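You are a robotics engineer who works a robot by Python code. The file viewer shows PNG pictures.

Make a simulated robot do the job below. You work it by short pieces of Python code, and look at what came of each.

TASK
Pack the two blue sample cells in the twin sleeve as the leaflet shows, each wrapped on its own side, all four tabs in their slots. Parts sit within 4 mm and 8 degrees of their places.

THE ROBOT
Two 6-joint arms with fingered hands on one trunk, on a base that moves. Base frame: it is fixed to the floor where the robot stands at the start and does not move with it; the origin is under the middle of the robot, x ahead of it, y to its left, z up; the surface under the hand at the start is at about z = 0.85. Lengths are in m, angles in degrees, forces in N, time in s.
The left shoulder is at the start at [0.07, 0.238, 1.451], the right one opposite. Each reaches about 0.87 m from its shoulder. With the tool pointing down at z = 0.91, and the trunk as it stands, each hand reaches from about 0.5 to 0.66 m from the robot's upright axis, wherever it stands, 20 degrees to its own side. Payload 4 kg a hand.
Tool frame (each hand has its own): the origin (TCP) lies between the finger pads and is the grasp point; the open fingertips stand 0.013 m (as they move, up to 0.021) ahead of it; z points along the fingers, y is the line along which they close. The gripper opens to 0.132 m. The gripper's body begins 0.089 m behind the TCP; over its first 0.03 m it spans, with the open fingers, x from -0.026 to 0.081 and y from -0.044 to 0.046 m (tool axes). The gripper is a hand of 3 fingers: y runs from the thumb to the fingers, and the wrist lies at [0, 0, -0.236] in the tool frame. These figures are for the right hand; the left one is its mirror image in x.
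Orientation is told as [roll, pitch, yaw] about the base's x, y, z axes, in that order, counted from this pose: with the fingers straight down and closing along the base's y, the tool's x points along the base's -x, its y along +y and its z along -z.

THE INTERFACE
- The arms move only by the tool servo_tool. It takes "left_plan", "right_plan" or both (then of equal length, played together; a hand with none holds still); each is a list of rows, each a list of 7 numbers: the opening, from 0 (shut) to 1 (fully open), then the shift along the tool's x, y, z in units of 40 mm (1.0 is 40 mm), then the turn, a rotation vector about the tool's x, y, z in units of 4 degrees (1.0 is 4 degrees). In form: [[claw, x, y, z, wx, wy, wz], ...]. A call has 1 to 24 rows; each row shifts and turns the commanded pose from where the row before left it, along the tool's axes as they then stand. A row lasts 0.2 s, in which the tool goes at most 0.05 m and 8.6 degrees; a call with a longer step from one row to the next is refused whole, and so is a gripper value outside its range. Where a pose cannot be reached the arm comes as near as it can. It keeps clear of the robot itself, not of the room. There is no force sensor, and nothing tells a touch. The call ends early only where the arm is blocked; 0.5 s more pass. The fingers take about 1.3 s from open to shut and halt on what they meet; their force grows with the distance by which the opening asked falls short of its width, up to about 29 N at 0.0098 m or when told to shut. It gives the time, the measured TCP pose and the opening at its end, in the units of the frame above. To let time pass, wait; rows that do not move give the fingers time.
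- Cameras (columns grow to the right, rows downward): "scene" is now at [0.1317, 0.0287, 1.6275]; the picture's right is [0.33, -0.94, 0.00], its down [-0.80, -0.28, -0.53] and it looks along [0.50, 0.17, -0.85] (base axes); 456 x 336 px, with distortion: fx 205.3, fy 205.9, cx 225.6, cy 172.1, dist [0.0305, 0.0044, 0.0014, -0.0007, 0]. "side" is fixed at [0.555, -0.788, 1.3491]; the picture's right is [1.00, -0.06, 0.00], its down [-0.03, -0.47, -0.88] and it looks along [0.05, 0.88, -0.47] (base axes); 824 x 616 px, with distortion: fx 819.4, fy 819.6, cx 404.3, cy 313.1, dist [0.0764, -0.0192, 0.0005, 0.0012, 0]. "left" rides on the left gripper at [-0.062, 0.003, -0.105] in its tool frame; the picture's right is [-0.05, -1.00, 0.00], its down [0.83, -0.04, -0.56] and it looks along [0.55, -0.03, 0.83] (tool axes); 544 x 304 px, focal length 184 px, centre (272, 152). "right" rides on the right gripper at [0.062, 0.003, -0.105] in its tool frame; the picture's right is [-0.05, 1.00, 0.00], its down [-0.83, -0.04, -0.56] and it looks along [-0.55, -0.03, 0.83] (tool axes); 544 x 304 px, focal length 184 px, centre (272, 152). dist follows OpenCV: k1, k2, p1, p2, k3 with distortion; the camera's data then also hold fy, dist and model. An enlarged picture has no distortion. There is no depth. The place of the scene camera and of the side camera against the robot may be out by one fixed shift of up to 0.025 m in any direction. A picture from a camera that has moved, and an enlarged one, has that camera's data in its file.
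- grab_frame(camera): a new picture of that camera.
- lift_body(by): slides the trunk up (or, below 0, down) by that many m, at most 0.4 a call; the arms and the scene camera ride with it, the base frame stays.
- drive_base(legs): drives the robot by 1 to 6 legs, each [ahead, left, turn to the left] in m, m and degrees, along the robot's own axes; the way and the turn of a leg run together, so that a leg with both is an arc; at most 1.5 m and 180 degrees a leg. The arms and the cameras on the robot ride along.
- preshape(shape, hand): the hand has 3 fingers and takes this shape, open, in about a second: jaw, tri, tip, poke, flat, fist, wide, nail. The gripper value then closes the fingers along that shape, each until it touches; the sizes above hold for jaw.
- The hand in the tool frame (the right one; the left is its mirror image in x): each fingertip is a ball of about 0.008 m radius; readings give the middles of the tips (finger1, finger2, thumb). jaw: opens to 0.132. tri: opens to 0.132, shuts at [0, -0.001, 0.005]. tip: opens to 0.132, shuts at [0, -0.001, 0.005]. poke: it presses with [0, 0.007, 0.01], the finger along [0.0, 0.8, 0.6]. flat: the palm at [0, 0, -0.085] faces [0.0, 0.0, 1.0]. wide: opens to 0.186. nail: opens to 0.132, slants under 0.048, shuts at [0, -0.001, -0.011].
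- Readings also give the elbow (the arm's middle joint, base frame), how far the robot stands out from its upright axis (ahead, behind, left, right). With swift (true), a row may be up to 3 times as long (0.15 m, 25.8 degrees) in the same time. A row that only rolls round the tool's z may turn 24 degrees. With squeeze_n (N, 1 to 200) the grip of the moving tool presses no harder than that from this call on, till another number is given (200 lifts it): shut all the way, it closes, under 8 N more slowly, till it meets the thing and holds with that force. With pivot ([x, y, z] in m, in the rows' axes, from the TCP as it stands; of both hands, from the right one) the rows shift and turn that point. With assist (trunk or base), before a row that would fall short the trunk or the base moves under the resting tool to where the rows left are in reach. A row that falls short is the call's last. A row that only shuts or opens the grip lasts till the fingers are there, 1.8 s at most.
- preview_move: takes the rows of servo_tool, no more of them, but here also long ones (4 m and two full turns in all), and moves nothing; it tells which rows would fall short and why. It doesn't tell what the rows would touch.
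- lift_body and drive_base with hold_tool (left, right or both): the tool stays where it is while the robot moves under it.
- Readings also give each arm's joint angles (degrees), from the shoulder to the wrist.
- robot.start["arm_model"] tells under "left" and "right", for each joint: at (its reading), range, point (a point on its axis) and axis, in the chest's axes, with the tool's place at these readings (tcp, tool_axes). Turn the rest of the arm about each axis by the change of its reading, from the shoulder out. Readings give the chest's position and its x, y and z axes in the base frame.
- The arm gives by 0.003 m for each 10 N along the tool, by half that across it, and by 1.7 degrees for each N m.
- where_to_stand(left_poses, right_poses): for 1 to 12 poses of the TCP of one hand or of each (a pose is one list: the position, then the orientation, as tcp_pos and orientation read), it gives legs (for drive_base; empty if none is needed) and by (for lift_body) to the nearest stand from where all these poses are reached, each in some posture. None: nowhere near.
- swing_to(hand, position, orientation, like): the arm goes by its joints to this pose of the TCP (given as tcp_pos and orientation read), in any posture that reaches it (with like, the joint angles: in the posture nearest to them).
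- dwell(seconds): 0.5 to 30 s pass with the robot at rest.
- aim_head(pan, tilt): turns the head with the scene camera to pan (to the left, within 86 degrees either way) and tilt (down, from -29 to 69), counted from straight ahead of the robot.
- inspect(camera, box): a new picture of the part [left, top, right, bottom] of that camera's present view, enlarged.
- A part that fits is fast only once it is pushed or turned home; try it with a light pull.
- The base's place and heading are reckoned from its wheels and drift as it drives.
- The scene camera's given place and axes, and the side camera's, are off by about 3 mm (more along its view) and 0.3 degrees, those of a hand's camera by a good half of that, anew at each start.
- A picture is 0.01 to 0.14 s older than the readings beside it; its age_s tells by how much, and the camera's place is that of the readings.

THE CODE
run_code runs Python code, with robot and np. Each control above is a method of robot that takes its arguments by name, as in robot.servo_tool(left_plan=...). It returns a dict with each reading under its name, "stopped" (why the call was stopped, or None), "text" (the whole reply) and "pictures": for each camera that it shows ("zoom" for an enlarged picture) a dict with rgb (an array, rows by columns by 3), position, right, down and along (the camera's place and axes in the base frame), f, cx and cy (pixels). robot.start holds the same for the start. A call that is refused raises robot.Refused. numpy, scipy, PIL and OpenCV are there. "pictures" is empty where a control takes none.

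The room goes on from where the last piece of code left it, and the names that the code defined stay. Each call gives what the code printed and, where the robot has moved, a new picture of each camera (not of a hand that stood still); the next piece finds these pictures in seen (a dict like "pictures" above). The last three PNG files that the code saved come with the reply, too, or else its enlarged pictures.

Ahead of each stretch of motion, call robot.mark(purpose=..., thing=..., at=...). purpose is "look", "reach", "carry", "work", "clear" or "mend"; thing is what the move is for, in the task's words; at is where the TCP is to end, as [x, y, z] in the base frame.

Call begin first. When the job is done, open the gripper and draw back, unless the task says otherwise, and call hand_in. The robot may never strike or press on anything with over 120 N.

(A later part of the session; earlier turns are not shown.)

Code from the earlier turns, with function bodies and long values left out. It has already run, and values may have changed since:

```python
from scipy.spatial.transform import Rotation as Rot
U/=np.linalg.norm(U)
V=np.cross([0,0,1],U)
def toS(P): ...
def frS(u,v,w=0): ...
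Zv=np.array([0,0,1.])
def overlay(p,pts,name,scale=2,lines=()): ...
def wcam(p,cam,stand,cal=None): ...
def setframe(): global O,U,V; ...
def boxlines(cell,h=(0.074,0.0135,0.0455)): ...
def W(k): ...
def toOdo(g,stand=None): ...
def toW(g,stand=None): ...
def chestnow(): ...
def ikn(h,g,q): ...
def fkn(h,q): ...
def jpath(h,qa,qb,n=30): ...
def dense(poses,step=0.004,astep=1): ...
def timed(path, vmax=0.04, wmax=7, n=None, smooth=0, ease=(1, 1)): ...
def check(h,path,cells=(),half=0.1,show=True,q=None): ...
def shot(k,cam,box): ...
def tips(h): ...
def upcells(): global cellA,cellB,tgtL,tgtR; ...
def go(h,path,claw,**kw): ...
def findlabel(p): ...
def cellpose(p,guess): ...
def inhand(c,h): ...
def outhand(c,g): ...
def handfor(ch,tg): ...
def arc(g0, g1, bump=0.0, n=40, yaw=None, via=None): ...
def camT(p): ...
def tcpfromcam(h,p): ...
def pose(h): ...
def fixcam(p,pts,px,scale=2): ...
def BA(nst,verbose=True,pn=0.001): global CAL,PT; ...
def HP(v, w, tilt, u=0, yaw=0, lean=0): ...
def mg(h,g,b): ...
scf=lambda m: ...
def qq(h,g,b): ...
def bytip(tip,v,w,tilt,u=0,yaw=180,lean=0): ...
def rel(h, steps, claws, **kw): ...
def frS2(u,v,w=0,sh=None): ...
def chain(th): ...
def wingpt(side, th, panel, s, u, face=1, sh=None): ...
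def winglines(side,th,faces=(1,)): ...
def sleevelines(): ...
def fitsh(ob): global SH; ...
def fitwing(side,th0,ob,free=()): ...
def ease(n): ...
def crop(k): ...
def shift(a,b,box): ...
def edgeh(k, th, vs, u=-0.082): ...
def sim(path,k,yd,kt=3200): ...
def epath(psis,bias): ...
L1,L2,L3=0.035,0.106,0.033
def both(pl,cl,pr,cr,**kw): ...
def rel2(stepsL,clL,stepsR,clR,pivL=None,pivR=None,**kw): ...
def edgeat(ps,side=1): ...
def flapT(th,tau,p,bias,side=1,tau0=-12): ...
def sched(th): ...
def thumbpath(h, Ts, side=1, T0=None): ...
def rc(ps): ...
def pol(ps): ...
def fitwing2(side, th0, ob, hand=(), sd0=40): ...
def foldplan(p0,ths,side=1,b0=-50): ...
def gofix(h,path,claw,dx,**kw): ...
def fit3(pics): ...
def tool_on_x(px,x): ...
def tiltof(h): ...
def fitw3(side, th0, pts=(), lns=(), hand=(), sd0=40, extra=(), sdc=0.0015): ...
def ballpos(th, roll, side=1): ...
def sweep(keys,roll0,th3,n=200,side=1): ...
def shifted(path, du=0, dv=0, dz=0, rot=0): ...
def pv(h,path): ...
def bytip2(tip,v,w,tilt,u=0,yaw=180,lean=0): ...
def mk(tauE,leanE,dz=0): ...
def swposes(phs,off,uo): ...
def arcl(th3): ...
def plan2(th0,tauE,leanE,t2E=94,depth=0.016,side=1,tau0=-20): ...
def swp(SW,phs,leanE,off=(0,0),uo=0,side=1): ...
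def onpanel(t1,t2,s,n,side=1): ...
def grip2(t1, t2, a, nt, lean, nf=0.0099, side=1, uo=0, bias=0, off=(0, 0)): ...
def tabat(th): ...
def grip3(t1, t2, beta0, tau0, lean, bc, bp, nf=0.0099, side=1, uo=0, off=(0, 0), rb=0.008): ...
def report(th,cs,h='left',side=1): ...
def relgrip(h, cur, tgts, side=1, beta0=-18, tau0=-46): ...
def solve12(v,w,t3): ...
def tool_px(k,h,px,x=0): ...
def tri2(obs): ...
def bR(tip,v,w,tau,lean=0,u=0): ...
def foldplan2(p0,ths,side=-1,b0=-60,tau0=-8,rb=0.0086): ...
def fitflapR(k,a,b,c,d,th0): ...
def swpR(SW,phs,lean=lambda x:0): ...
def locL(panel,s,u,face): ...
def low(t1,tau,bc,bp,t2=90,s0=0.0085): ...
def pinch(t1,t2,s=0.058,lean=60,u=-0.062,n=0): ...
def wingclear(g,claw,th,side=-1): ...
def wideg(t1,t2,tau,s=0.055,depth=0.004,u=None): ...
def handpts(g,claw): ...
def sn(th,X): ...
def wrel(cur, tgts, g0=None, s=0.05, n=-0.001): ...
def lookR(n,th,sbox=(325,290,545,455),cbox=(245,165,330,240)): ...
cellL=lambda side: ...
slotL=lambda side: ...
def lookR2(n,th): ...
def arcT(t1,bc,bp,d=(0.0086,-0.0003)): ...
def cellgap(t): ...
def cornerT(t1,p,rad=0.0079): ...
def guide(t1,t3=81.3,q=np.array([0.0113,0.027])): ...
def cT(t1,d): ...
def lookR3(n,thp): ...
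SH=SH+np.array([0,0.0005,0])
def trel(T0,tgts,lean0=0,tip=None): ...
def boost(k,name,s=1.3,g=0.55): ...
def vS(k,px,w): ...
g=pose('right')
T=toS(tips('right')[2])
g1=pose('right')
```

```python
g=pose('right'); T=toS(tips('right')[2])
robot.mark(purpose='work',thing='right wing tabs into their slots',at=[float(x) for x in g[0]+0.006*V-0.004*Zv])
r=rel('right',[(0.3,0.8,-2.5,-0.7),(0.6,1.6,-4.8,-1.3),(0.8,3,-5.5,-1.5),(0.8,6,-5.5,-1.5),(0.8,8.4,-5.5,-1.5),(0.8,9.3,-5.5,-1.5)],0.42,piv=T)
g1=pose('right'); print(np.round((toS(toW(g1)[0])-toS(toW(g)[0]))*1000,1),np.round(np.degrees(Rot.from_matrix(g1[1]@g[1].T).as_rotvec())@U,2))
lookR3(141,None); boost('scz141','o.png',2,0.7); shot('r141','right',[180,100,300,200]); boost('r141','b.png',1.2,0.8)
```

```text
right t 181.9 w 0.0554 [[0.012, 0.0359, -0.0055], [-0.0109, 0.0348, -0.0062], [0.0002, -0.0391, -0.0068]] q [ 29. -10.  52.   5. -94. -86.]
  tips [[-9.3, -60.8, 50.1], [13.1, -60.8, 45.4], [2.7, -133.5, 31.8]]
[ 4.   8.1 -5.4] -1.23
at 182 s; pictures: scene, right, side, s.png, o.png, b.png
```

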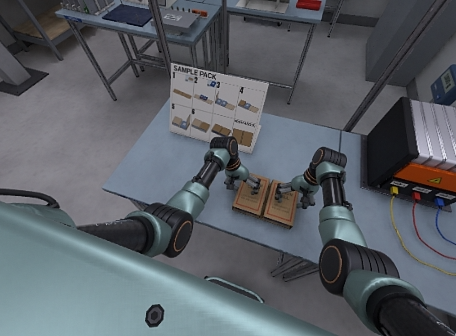

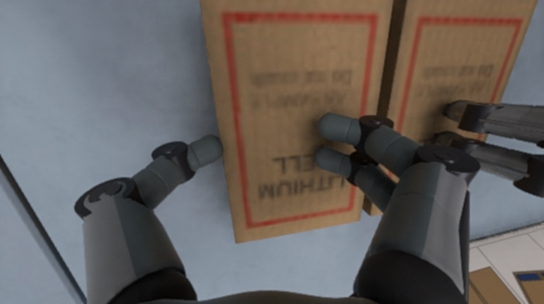

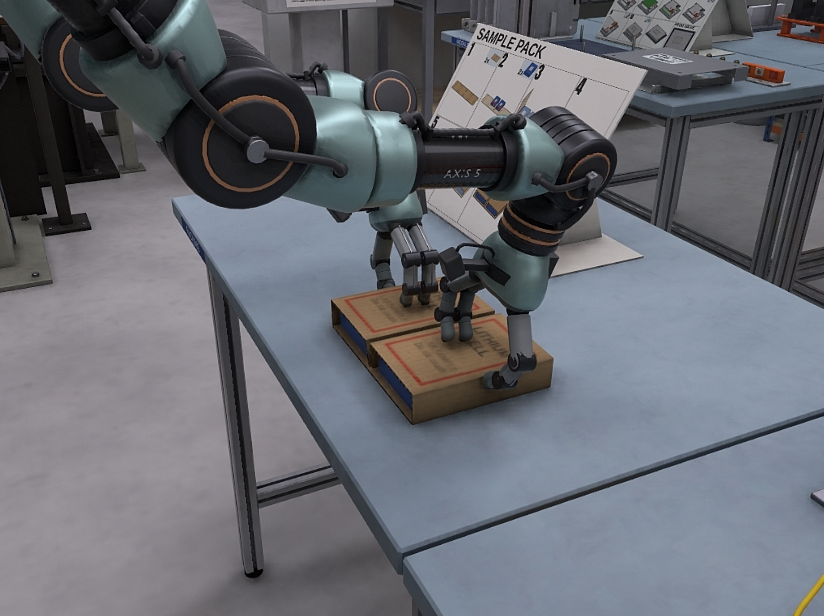

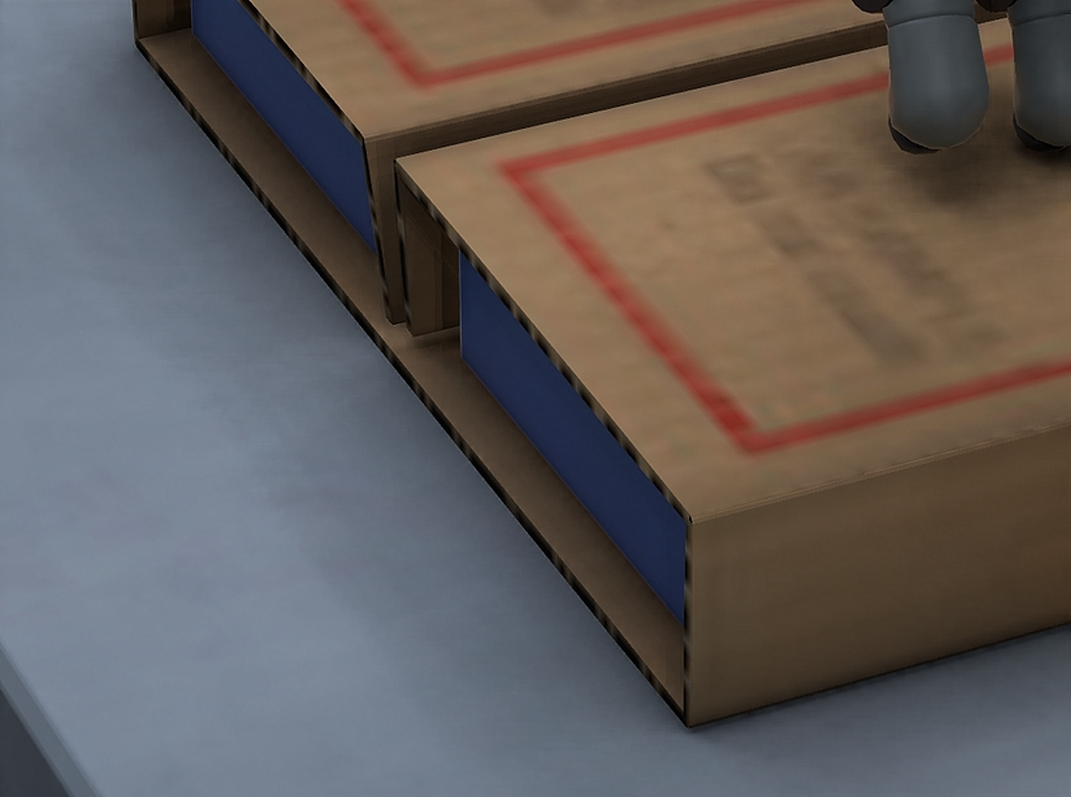

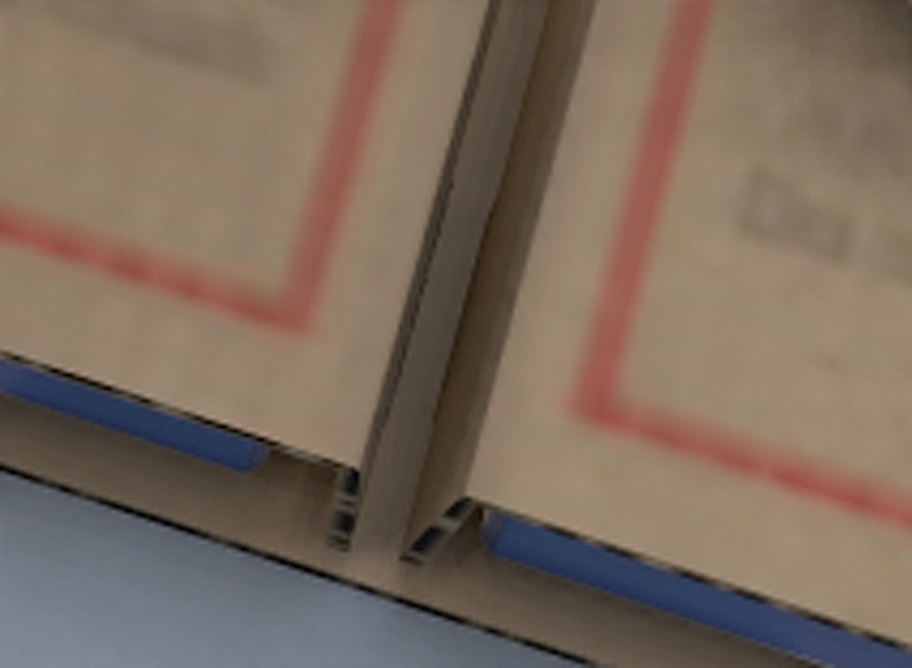

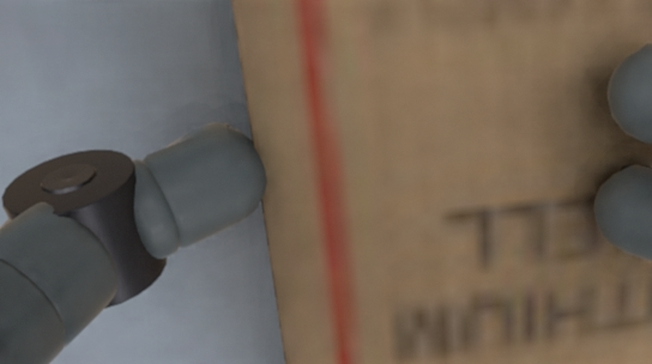

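```python
g=pose('right'); T=toS(tips('right')[2])
print(pv('right',[(g[0]+0.007*V-0.003*Zv,g[1])]))
robot.mark(purpose='work',thing='right wing tabs into their slots',at=[float(x) for x in g[0]+0.003*V])
r=rel('right',[(0,0.9,-0.3,0),(0,2.4,-0.5,0),(0,3.3,-0.5,0)],0.42,piv=T)
g1=pose('right'); print(np.round((toS(toW(g1)[0])-toS(toW(g)[0]))*1000,1),np.round(np.degrees(Rot.from_matrix(g1[1]@g[1].T).as_rotvec())@U,2))
lookR3(142,None); boost('scz142','o.png',2,0.7); shot('r142','right',[180,100,300,200]); boost('r142','b.png',1.2,0.8)
```

```text
ok
right t 183.0 w 0.0556 [[0.012, 0.0359, -0.0055], [-0.0121, 0.0365, -0.006], [-0.001, -0.0368, -0.0064]] q [ 30. -10.  51.   5. -93. -86.]
  tips [[-9.7, -57.8, 49.5], [13.8, -56.0, 44.7], [3.3, -128.1, 30.9]]
[-0.4  3.1 -0.7] 0.21
at 183 s; pictures: scene, side, s.png, o.png, b.png
```

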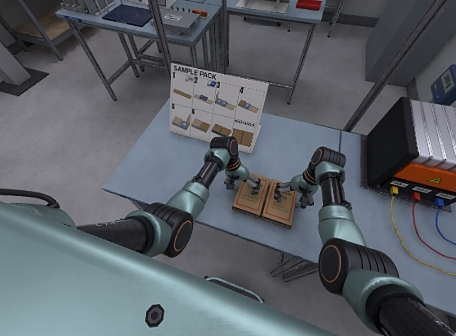

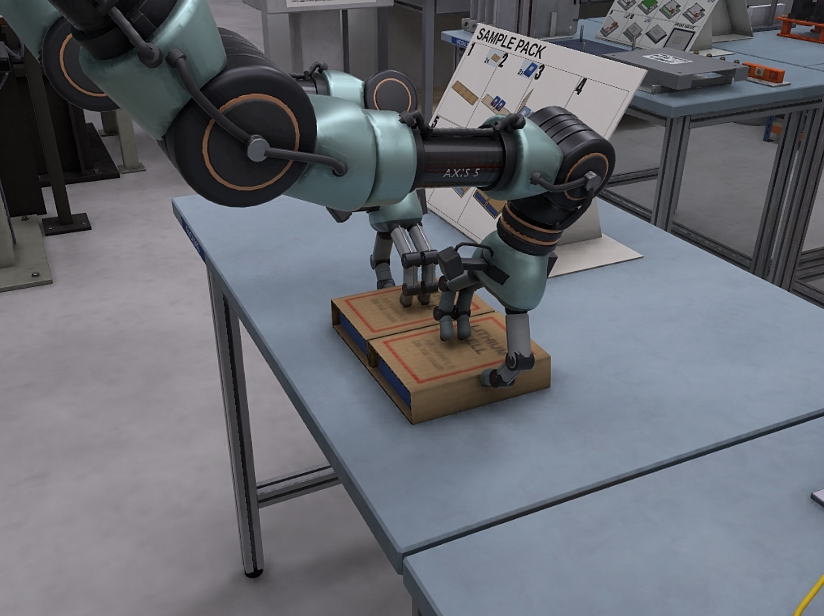

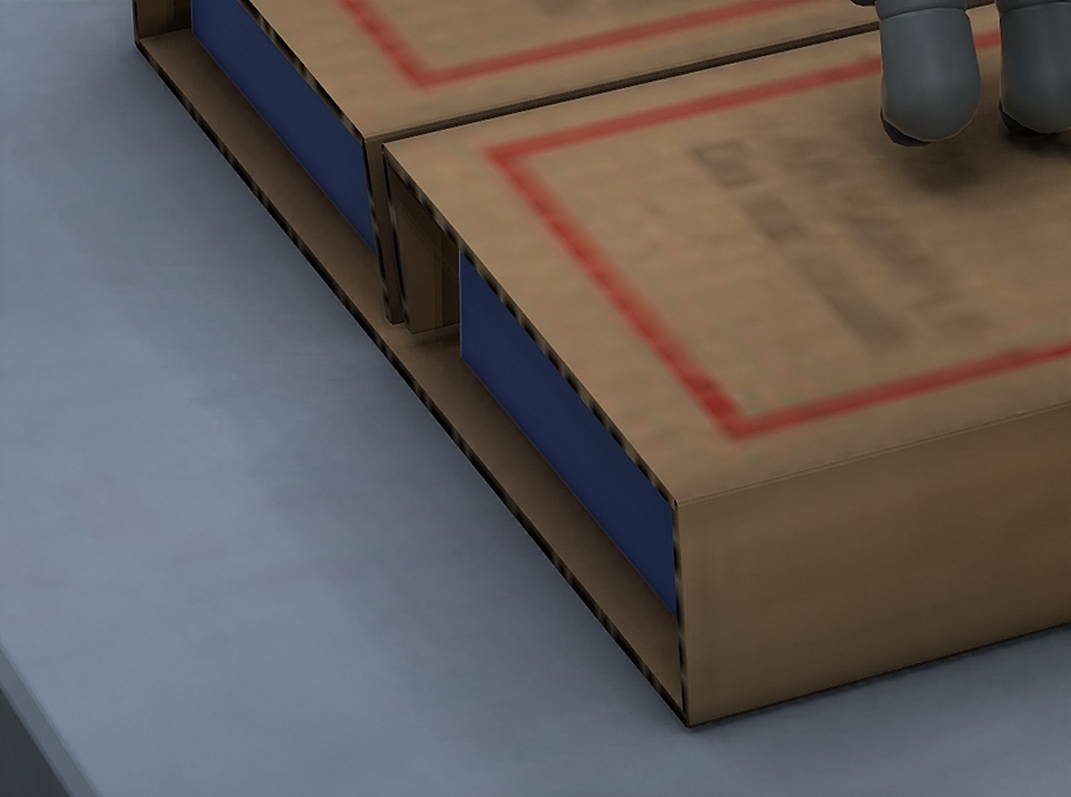

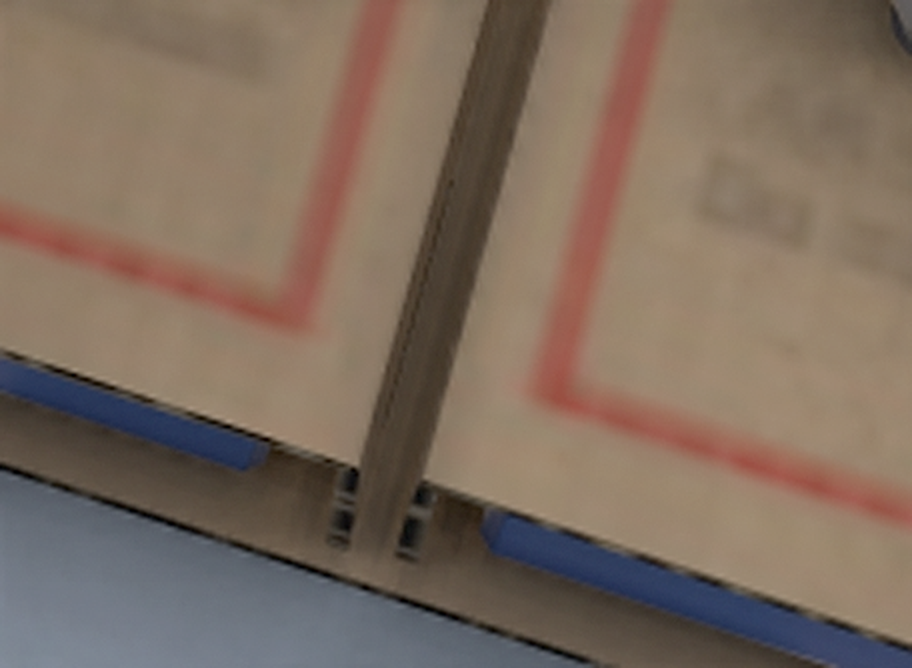

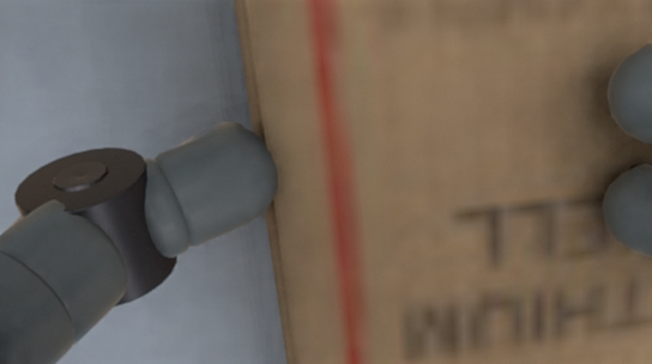

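```python
g=pose('right'); T=toS(tips('right')[2])
robot.mark(purpose='work',thing='right wing tabs into their slots',at=[float(x) for x in g[0]-0.007*V+0.003*Zv])
r=rel('right',[(0,-0.5,0.5,1.5),(0,-1.6,1.2,3.4),(0,-3.6,1.5,4.0),(0,-5.8,1.5,4.0),(0,-7,1.5,4.0)],0.42,piv=T)
g1=pose('right'); print(np.round((toS(toW(g1)[0])-toS(toW(g)[0]))*1000,1),np.round(np.degrees(Rot.from_matrix(g1[1]@g[1].T).as_rotvec())@U,2))
lookR3(143,None); boost('scz143','o.png',2,0.7); shot('r143','right',[180,100,300,200]); boost('r143','b.png',1.2,0.8)
```

```text
right t 184.5 w 0.0552 [[0.012, 0.0359, -0.0055], [-0.0124, 0.0359, -0.0049], [-0.0008, -0.0334, -0.0063]] q [ 29.  -8.  52.  10. -94. -88.]
  tips [[-12.0, -63.0, 54.6], [11.5, -61.1, 48.5], [0.7, -128.6, 32.4]]
[-2.4 -4.1  3. ] 3.64
at 184 s; pictures: scene, right, side, s.png, o.png, b.png
```

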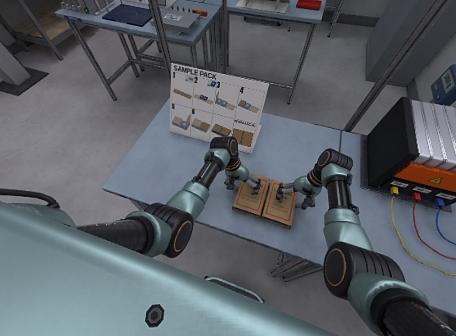

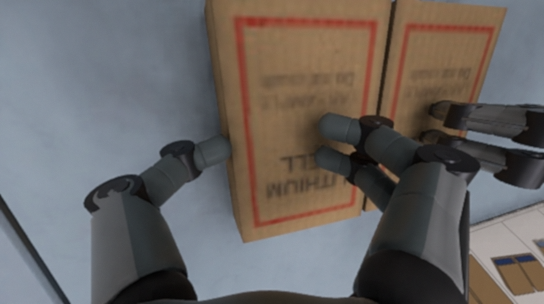

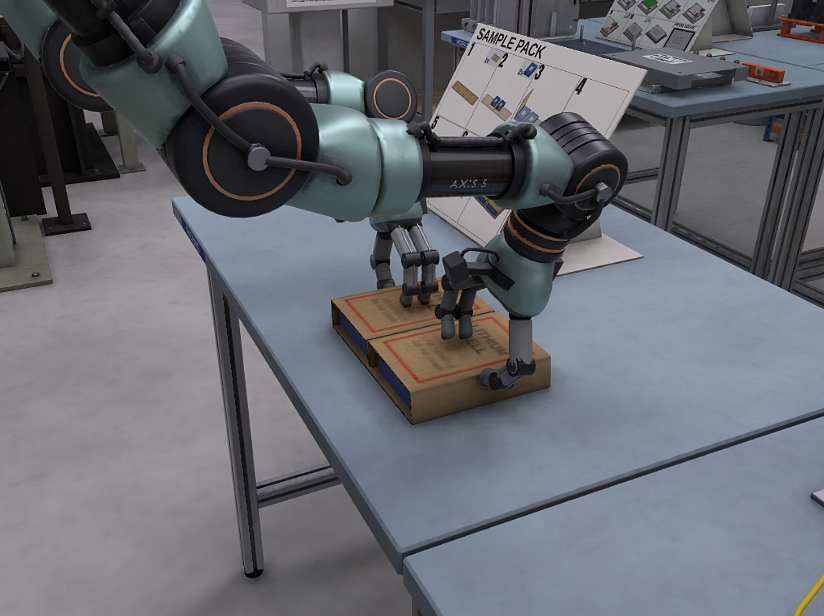

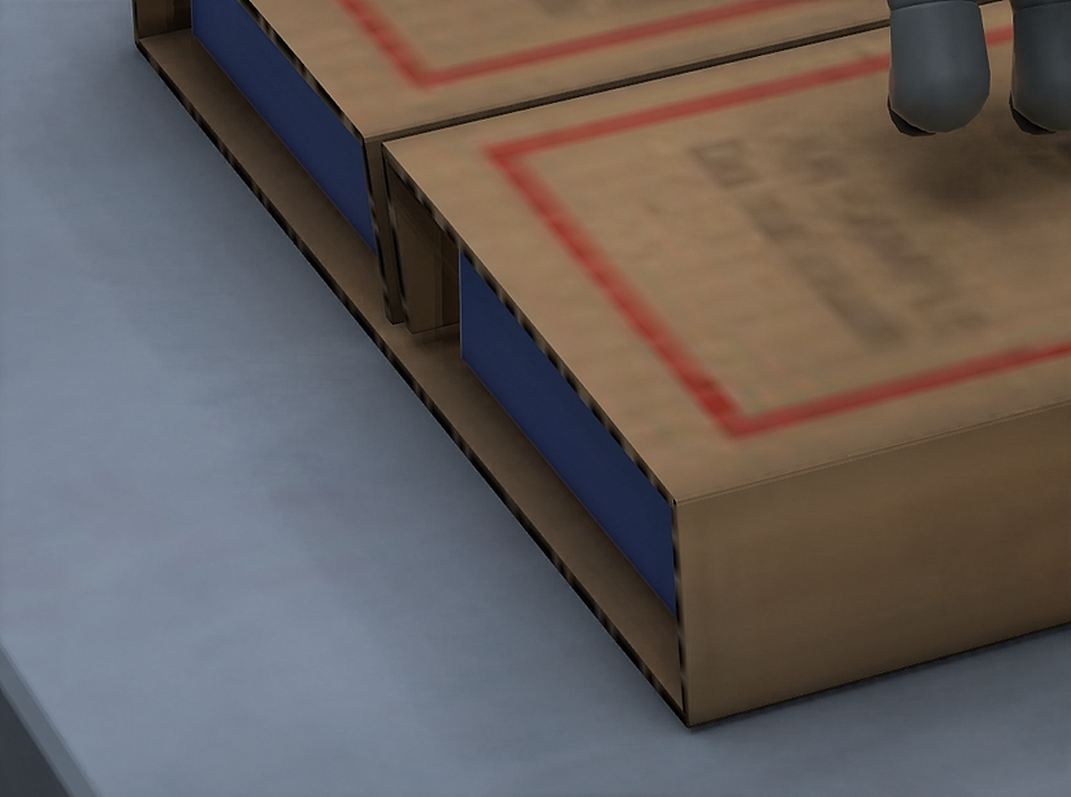

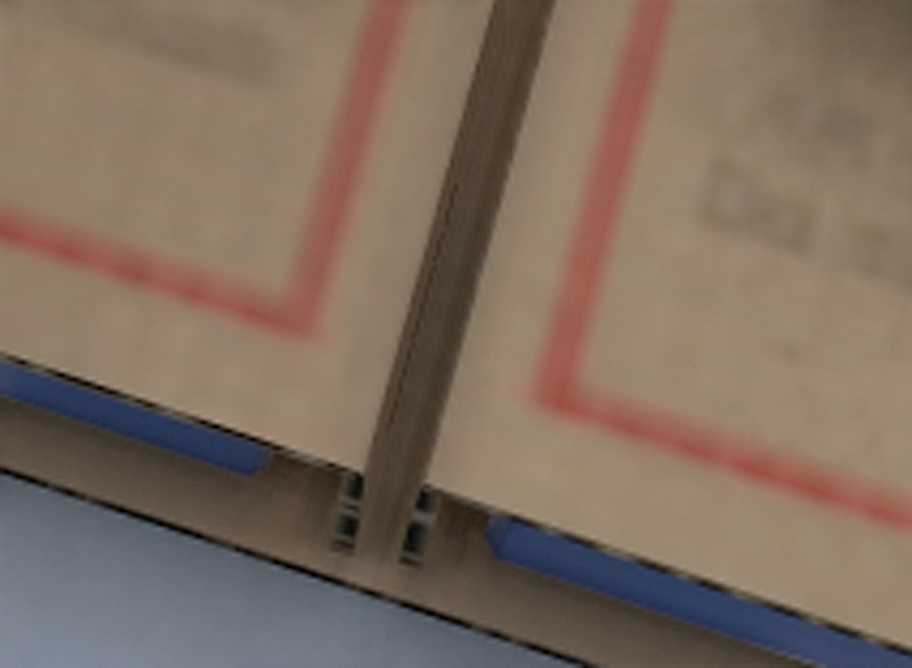

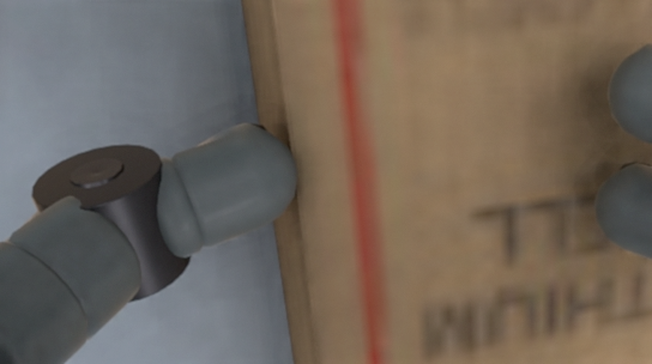

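```python
g=pose('right'); T=toS(tips('right')[2])
robot.mark(purpose='work',thing='right wing tabs into their slots',at=[float(x) for x in g[0]-0.005*V+0.002*Zv])
r=rel('right',[(0,-1.2,0.4,0),(0,-3.4,1.3,0),(0,-5,2.0,0)],0.42,piv=T)
g1=pose('right'); print(np.round((toS(toW(g1)[0])-toS(toW(g)[0]))*1000,1),np.round(np.degrees(Rot.from_matrix(g1[1]@g[1].T).as_rotvec())@U,2))
lookR3(144,None); boost('scz144','o.png',2,0.7); shot('r144','right',[180,100,300,200]); boost('r144','b.png',1.2,0.8)
```

```text
right t 185.6 w 0.0552 [[0.012, 0.0359, -0.0055], [-0.0124, 0.0359, -0.0049], [0.0002, -0.0361, -0.0072]] q [ 29.  -7.  53.  11. -94. -88.]
  tips [[-10.8, -69.0, 55.4], [12.7, -67.2, 49.4], [1.1, -137.6, 33.5]]
[ 1.1 -6.1  0.9] 0.0
at 186 s; pictures: scene, right, side, s.png, o.png, b.png
```

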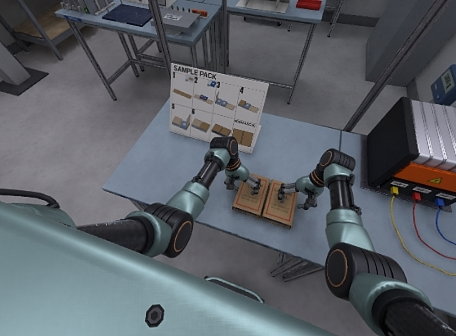

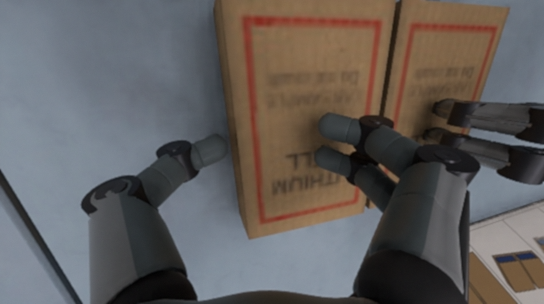

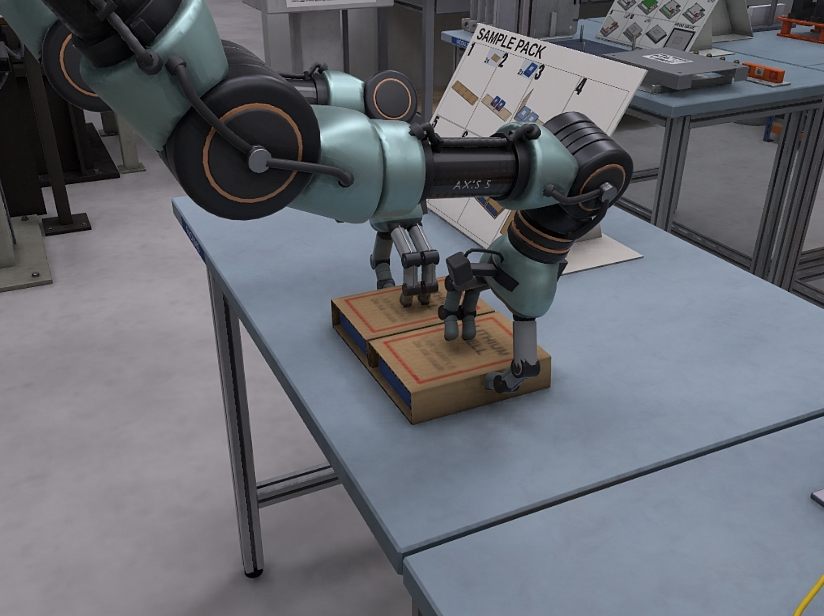

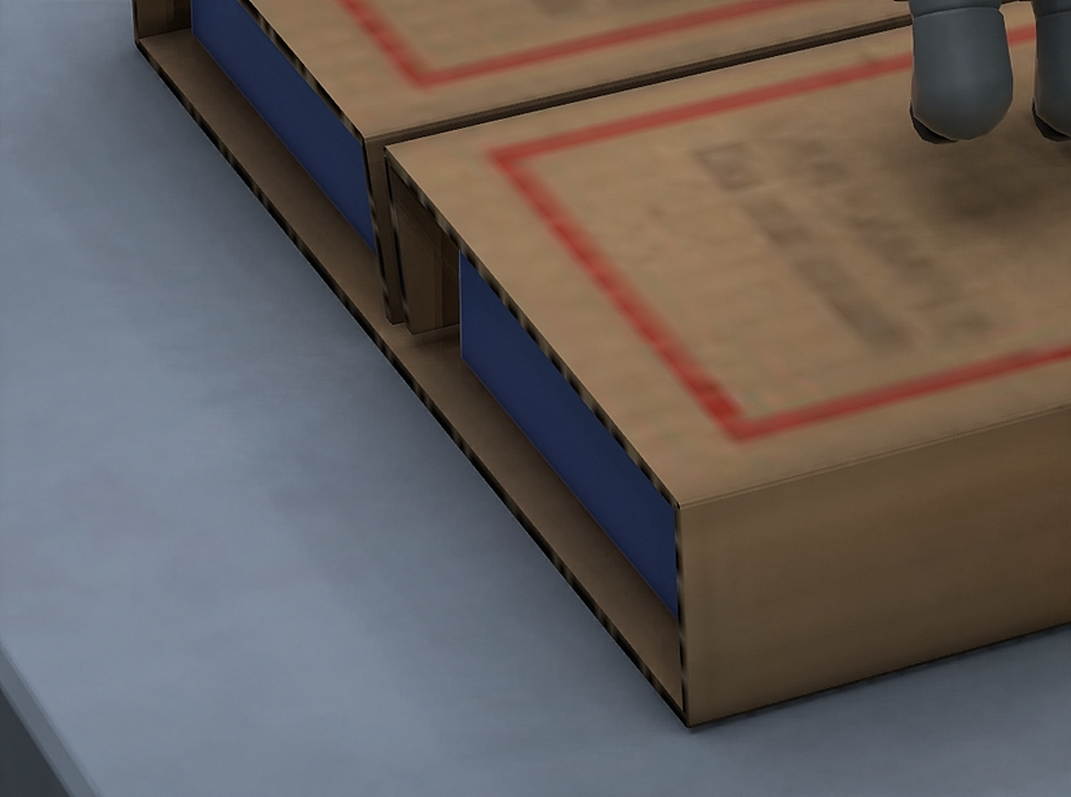

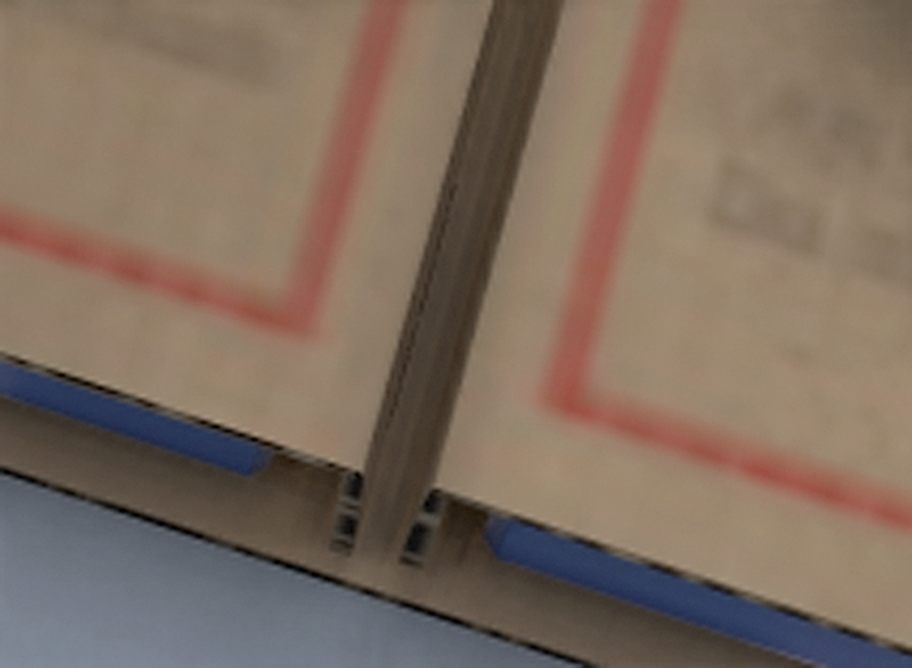

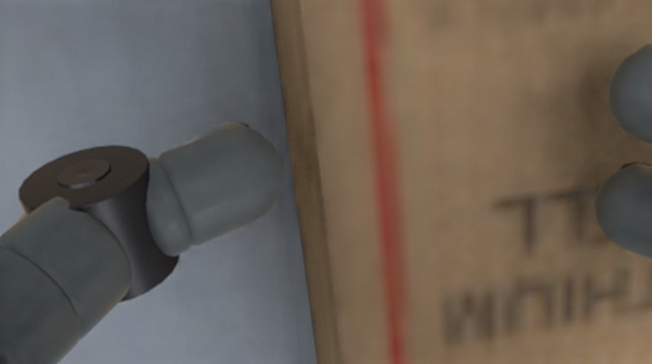

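```python
th,cs=fitw3(-1,np.array([95,84,91]),[('scz144',(3,L3,-0.079,-1),(401,560)),('scz144',(3,0,-0.082,-1),(431,487)),
   ('side144',(2,0,-0.082,-1),(680,508)),('side144',(2,L2,-0.082,-1),(385,146)),('side144',(3,L3,-0.079,1),(412,334))],sd0=[20,20,10])
p_,a_=chain(th); print('C2 own v',(p_[1][0]-SH[1])*1000, solve12(5.8,0,th[2]),solve12(5.8,0,th[2]-2))
P,R=toW(pose('right')); print('tau',-np.degrees(np.arctan2(R[:,2]@V,-R[2,2])),'lean',np.degrees(np.arcsin(R[:,2]@U)))
TH4=np.array([0,-0.0293,-0.0108])
X0=toS(P+R@TH4); tgt=np.array([X0[0],-(p_[1][0]-SH[1])+0.004,0.047]); d=(tgt-X0)*1000; print(np.round(X0*1000,1),np.round(d,1))
print(pv('right',[toOdo((frS(*(toS(P)+d/1000-[0,0,0.01])),R))]))
robot.mark(purpose='reach',thing='right wing wall, pad on its top edge',at=[float(x) for x in toOdo((frS(*(toS(P)+d/1000)),R))[0]])
r=rel('right',[(0,0,0.35*d[2],0),(0,0.1*d[1],0.9*d[2],0),(0,0.5*d[1],d[2]+0.5,0),(0,0.87*d[1],d[2]+0.3,0),(0,d[1],d[2],0)],[0.42,0.39,0.35,0.31,0.31])
shot('side145','side',[460,340,550,410]); overlay(W('side145'),tips('right'),'s.png',1.3,winglines(-1,th,(-1,)))
shot('r145','right',[160,90,360,210]); overlay(W('r145'),tips('right'),'b.png',1.5,winglines(-1,th,(-1,)))
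```

```text
th [94.9 83.6 91.7] sd [0.2 0.2 0.4] rms 1.87 chain [[112.0, -1.5], [109.0, 33.4], [3.1, 36.3], [3.1, 3.3]] tab [3.1 0.3] cam [0. 0. 0.] [1.5 1.5 1.5]
  res [-0.4  2.5  2.6  2.3 -2.7 -5.3  0.1 -1.2 -0.9 -0.7]
C2 own v 121.85728740941495 [90.7123 87.9351] [88.6593 89.9923]
tau -16.813983440972446 lean -13.65650651774604
[   2.1 -132.1   38.8] [ 0.  14.2  8.2]
ok
right t 187.1 w 0.0408 [[0.0121, 0.0279, -0.0106], [-0.0117, 0.0273, -0.0105], [0.0001, -0.0291, -0.0115]] q [ 29.  -9.  54.  10. -96. -87.]
  tips [[-9.5, -63.4, 65.8], [13.6, -62.3, 60.2], [2.4, -117.4, 47.5]]
at 187 s; pictures: scene, right, side, s.png, b.png
```

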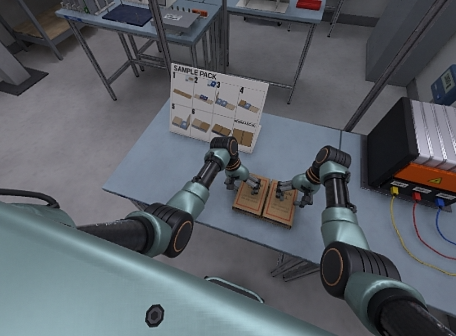

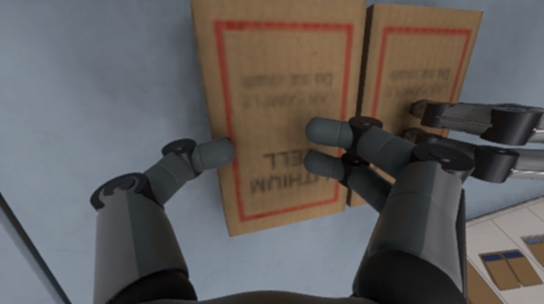

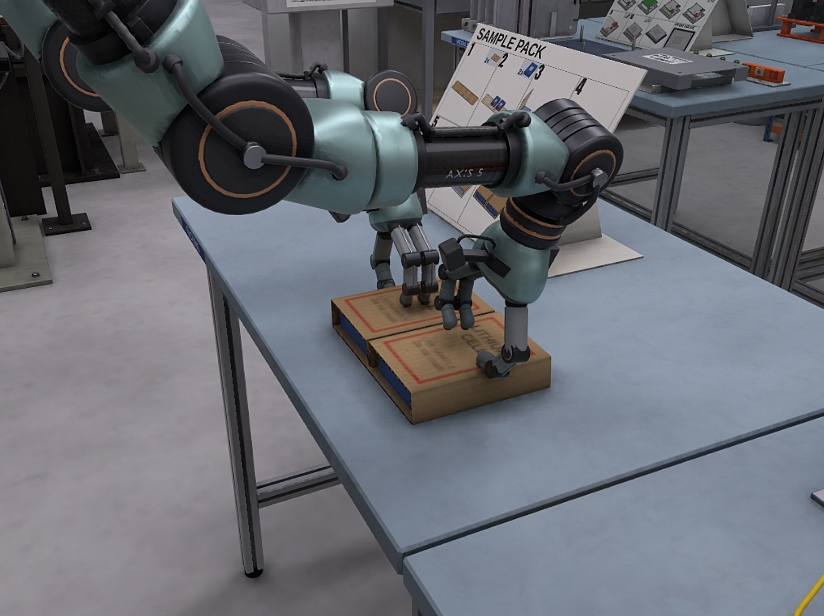

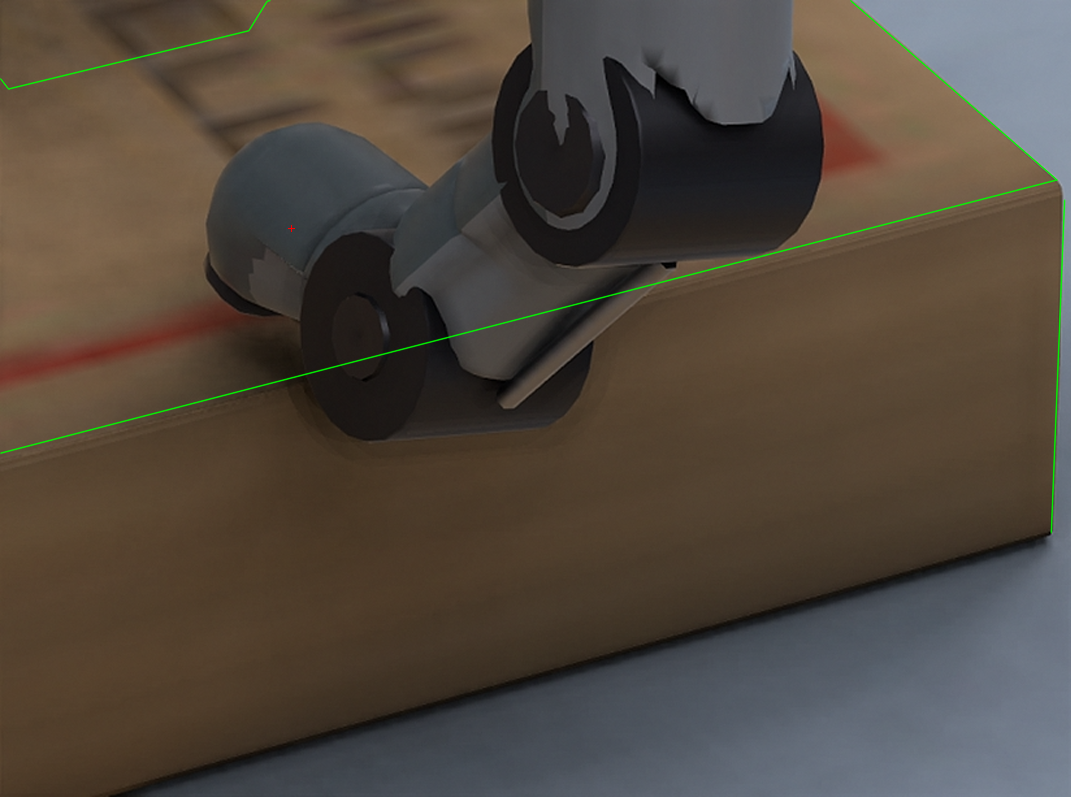

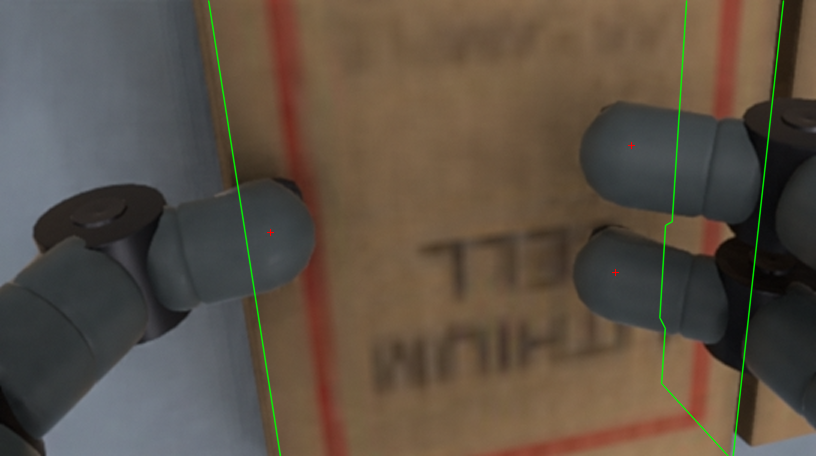

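```python
g=pose('right')
robot.mark(purpose='work',thing='right wing tabs into their slots',at=[float(x) for x in g[0]-0.005*V-0.005*Zv])
r=rel('right',[(0,0,-3,0),(0,0,-7,0),(0,-0.5,-9.5,0),(0,-2,-10,0),(0,-4,-10,0),(0,-5.2,-10,0)],0.31)
g1=pose('right'); print(np.round((toS(toW(g1)[0])-toS(toW(g)[0]))*1000,1),np.round(np.degrees(Rot.from_matrix(g1[1]@g[1].T).as_rotvec())@U,2))
lookR3(146,None); boost('scz146','o.png',2,0.7); shot('r146','right',[160,90,360,210]); boost('r146','b.png',1.2,0.8)
```

```text
right t 188.8 w 0.0401 [[0.0119, 0.0292, -0.0102], [-0.0117, 0.0273, -0.0105], [0.0001, -0.0268, -0.0134]] q [ 29.  -9.  53.  10. -94. -87.]
  tips [[-9.8, -65.5, 58.4], [13.3, -65.8, 52.8], [2.5, -119.3, 42.7]]
[-0.3 -3.6 -7.2] -0.12
at 189 s; pictures: scene, right, side, s.png, o.png, b.png
```

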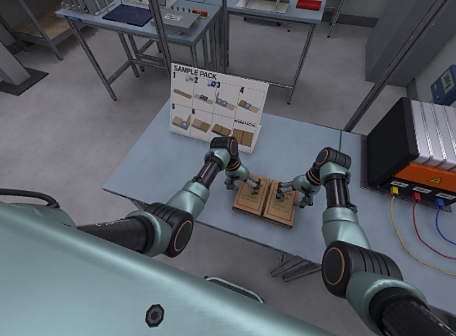

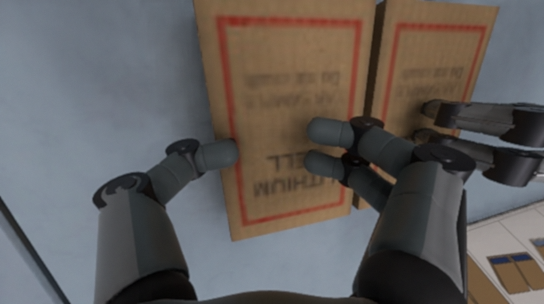

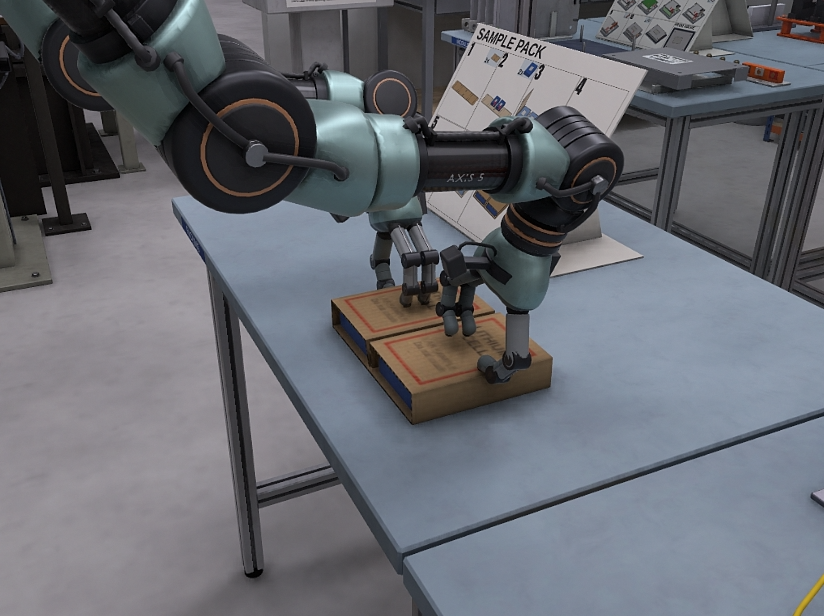

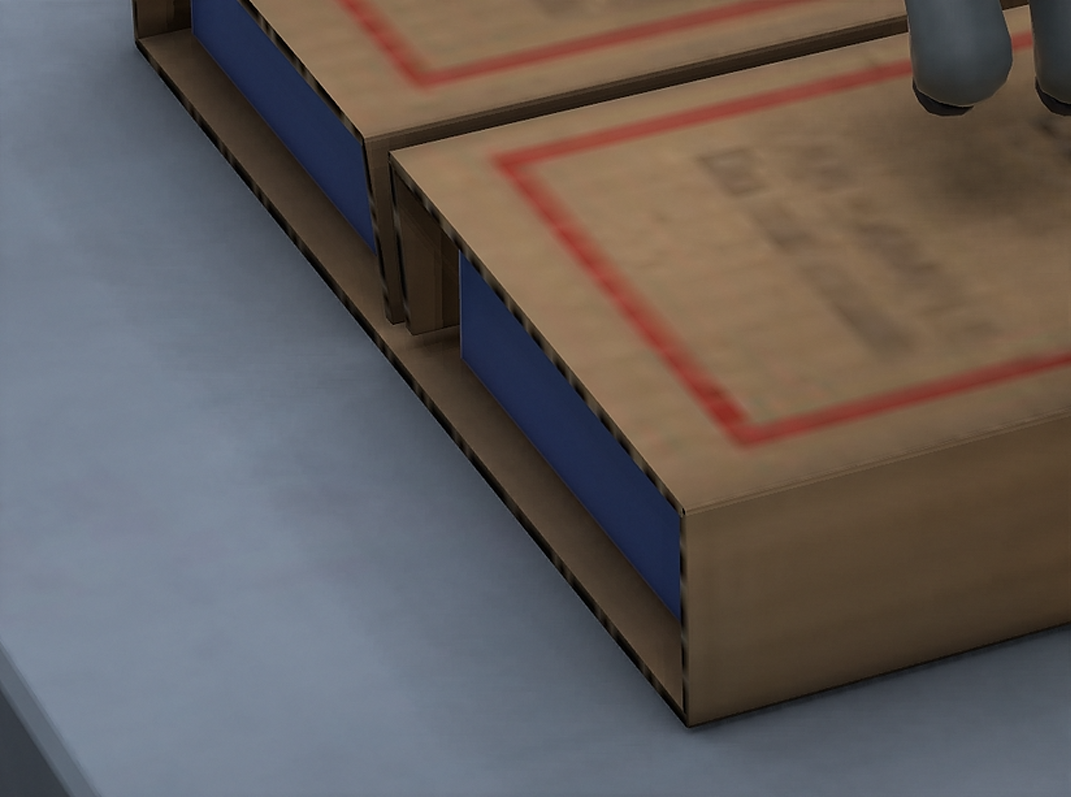

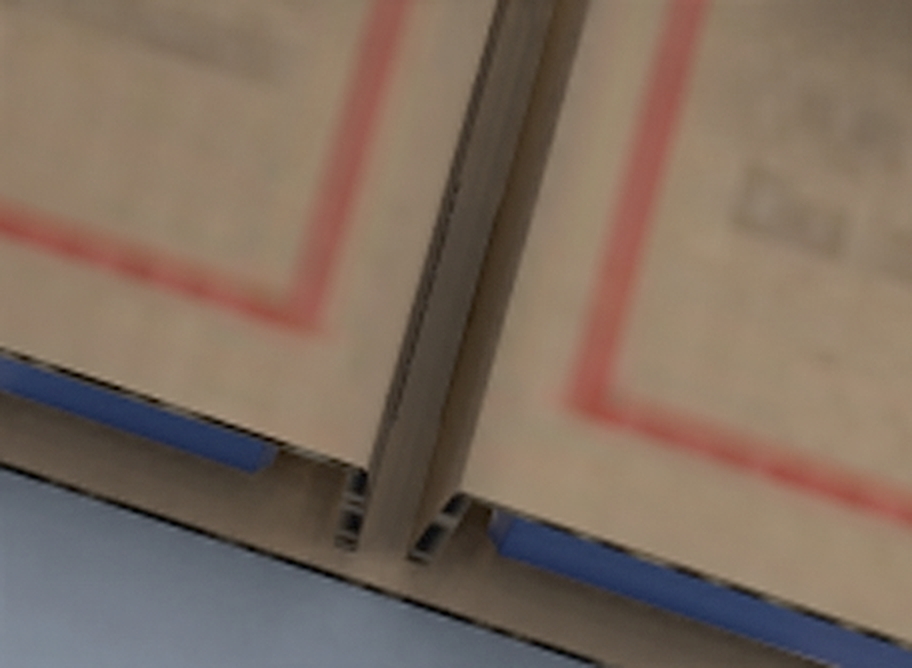

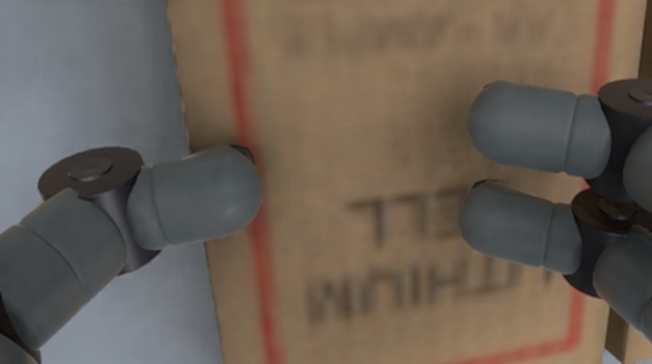

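```python
th,cs=fitw3(-1,np.array([90,88,87]),[('scz146',(3,L3,-0.079,-1),(409,556)),('scz146',(3,0,-0.082,-1),(459,490)),
   ('side146',(2,0,-0.082,-1),(686,513)),('side146',(2,L2,-0.082,-1),(390,151)),('side146',(3,L3,-0.079,1),(414,334))],sd0=[20,20,10])
print(solve12(5.8,0,th[2]))
g=pose('right')
robot.mark(purpose='work',thing='right wing tabs into their slots',at=[float(x) for x in g[0]-0.0024*V])
r=rel('right',[(0,-0.8,-0.1,0),(0,-1.9,-0.2,0),(0,-2.5,-0.3,0)],0.31)
g1=pose('right'); print(np.round((toS(toW(g1)[0])-toS(toW(g)[0]))*1000,1),np.round(np.degrees(Rot.from_matrix(g1[1]@g[1].T).as_rotvec())@U,2))
lookR3(147,None); boost('scz147','o.png',2,0.7); shot('side148','side',[368,335,398,375]); boost('side148','b.png',1.3,0.6)
```

```text
th [90.6 87.7 88.2] sd [0.2 0.2 0.4] rms 1.32 chain [[112.0, -1.5], [111.6, 33.5], [5.7, 36.7], [3.7, 3.7]] tab [3.5 0.7] cam [0. 0. 0.] [1.5 1.5 1.5]
  res [-0.2  2.7  1.3  1.6 -1.4 -3.   1.1 -1.  -1.3 -1. ]
[87.173  91.4813]
right t 190.1 w 0.0409 [[0.0119, 0.0292, -0.0102], [-0.0117, 0.0273, -0.0105], [-0.0002, -0.0303, -0.012]] q [ 29.  -8.  53.  10. -94. -87.]
  tips [[-9.3, -66.8, 60.7], [13.7, -67.1, 55.2], [2.9, -123.5, 42.7]]
[ 0.4 -1.1  2. ] 0.02
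at 190 s; pictures: scene, side, s.png, o.png, b.png
```

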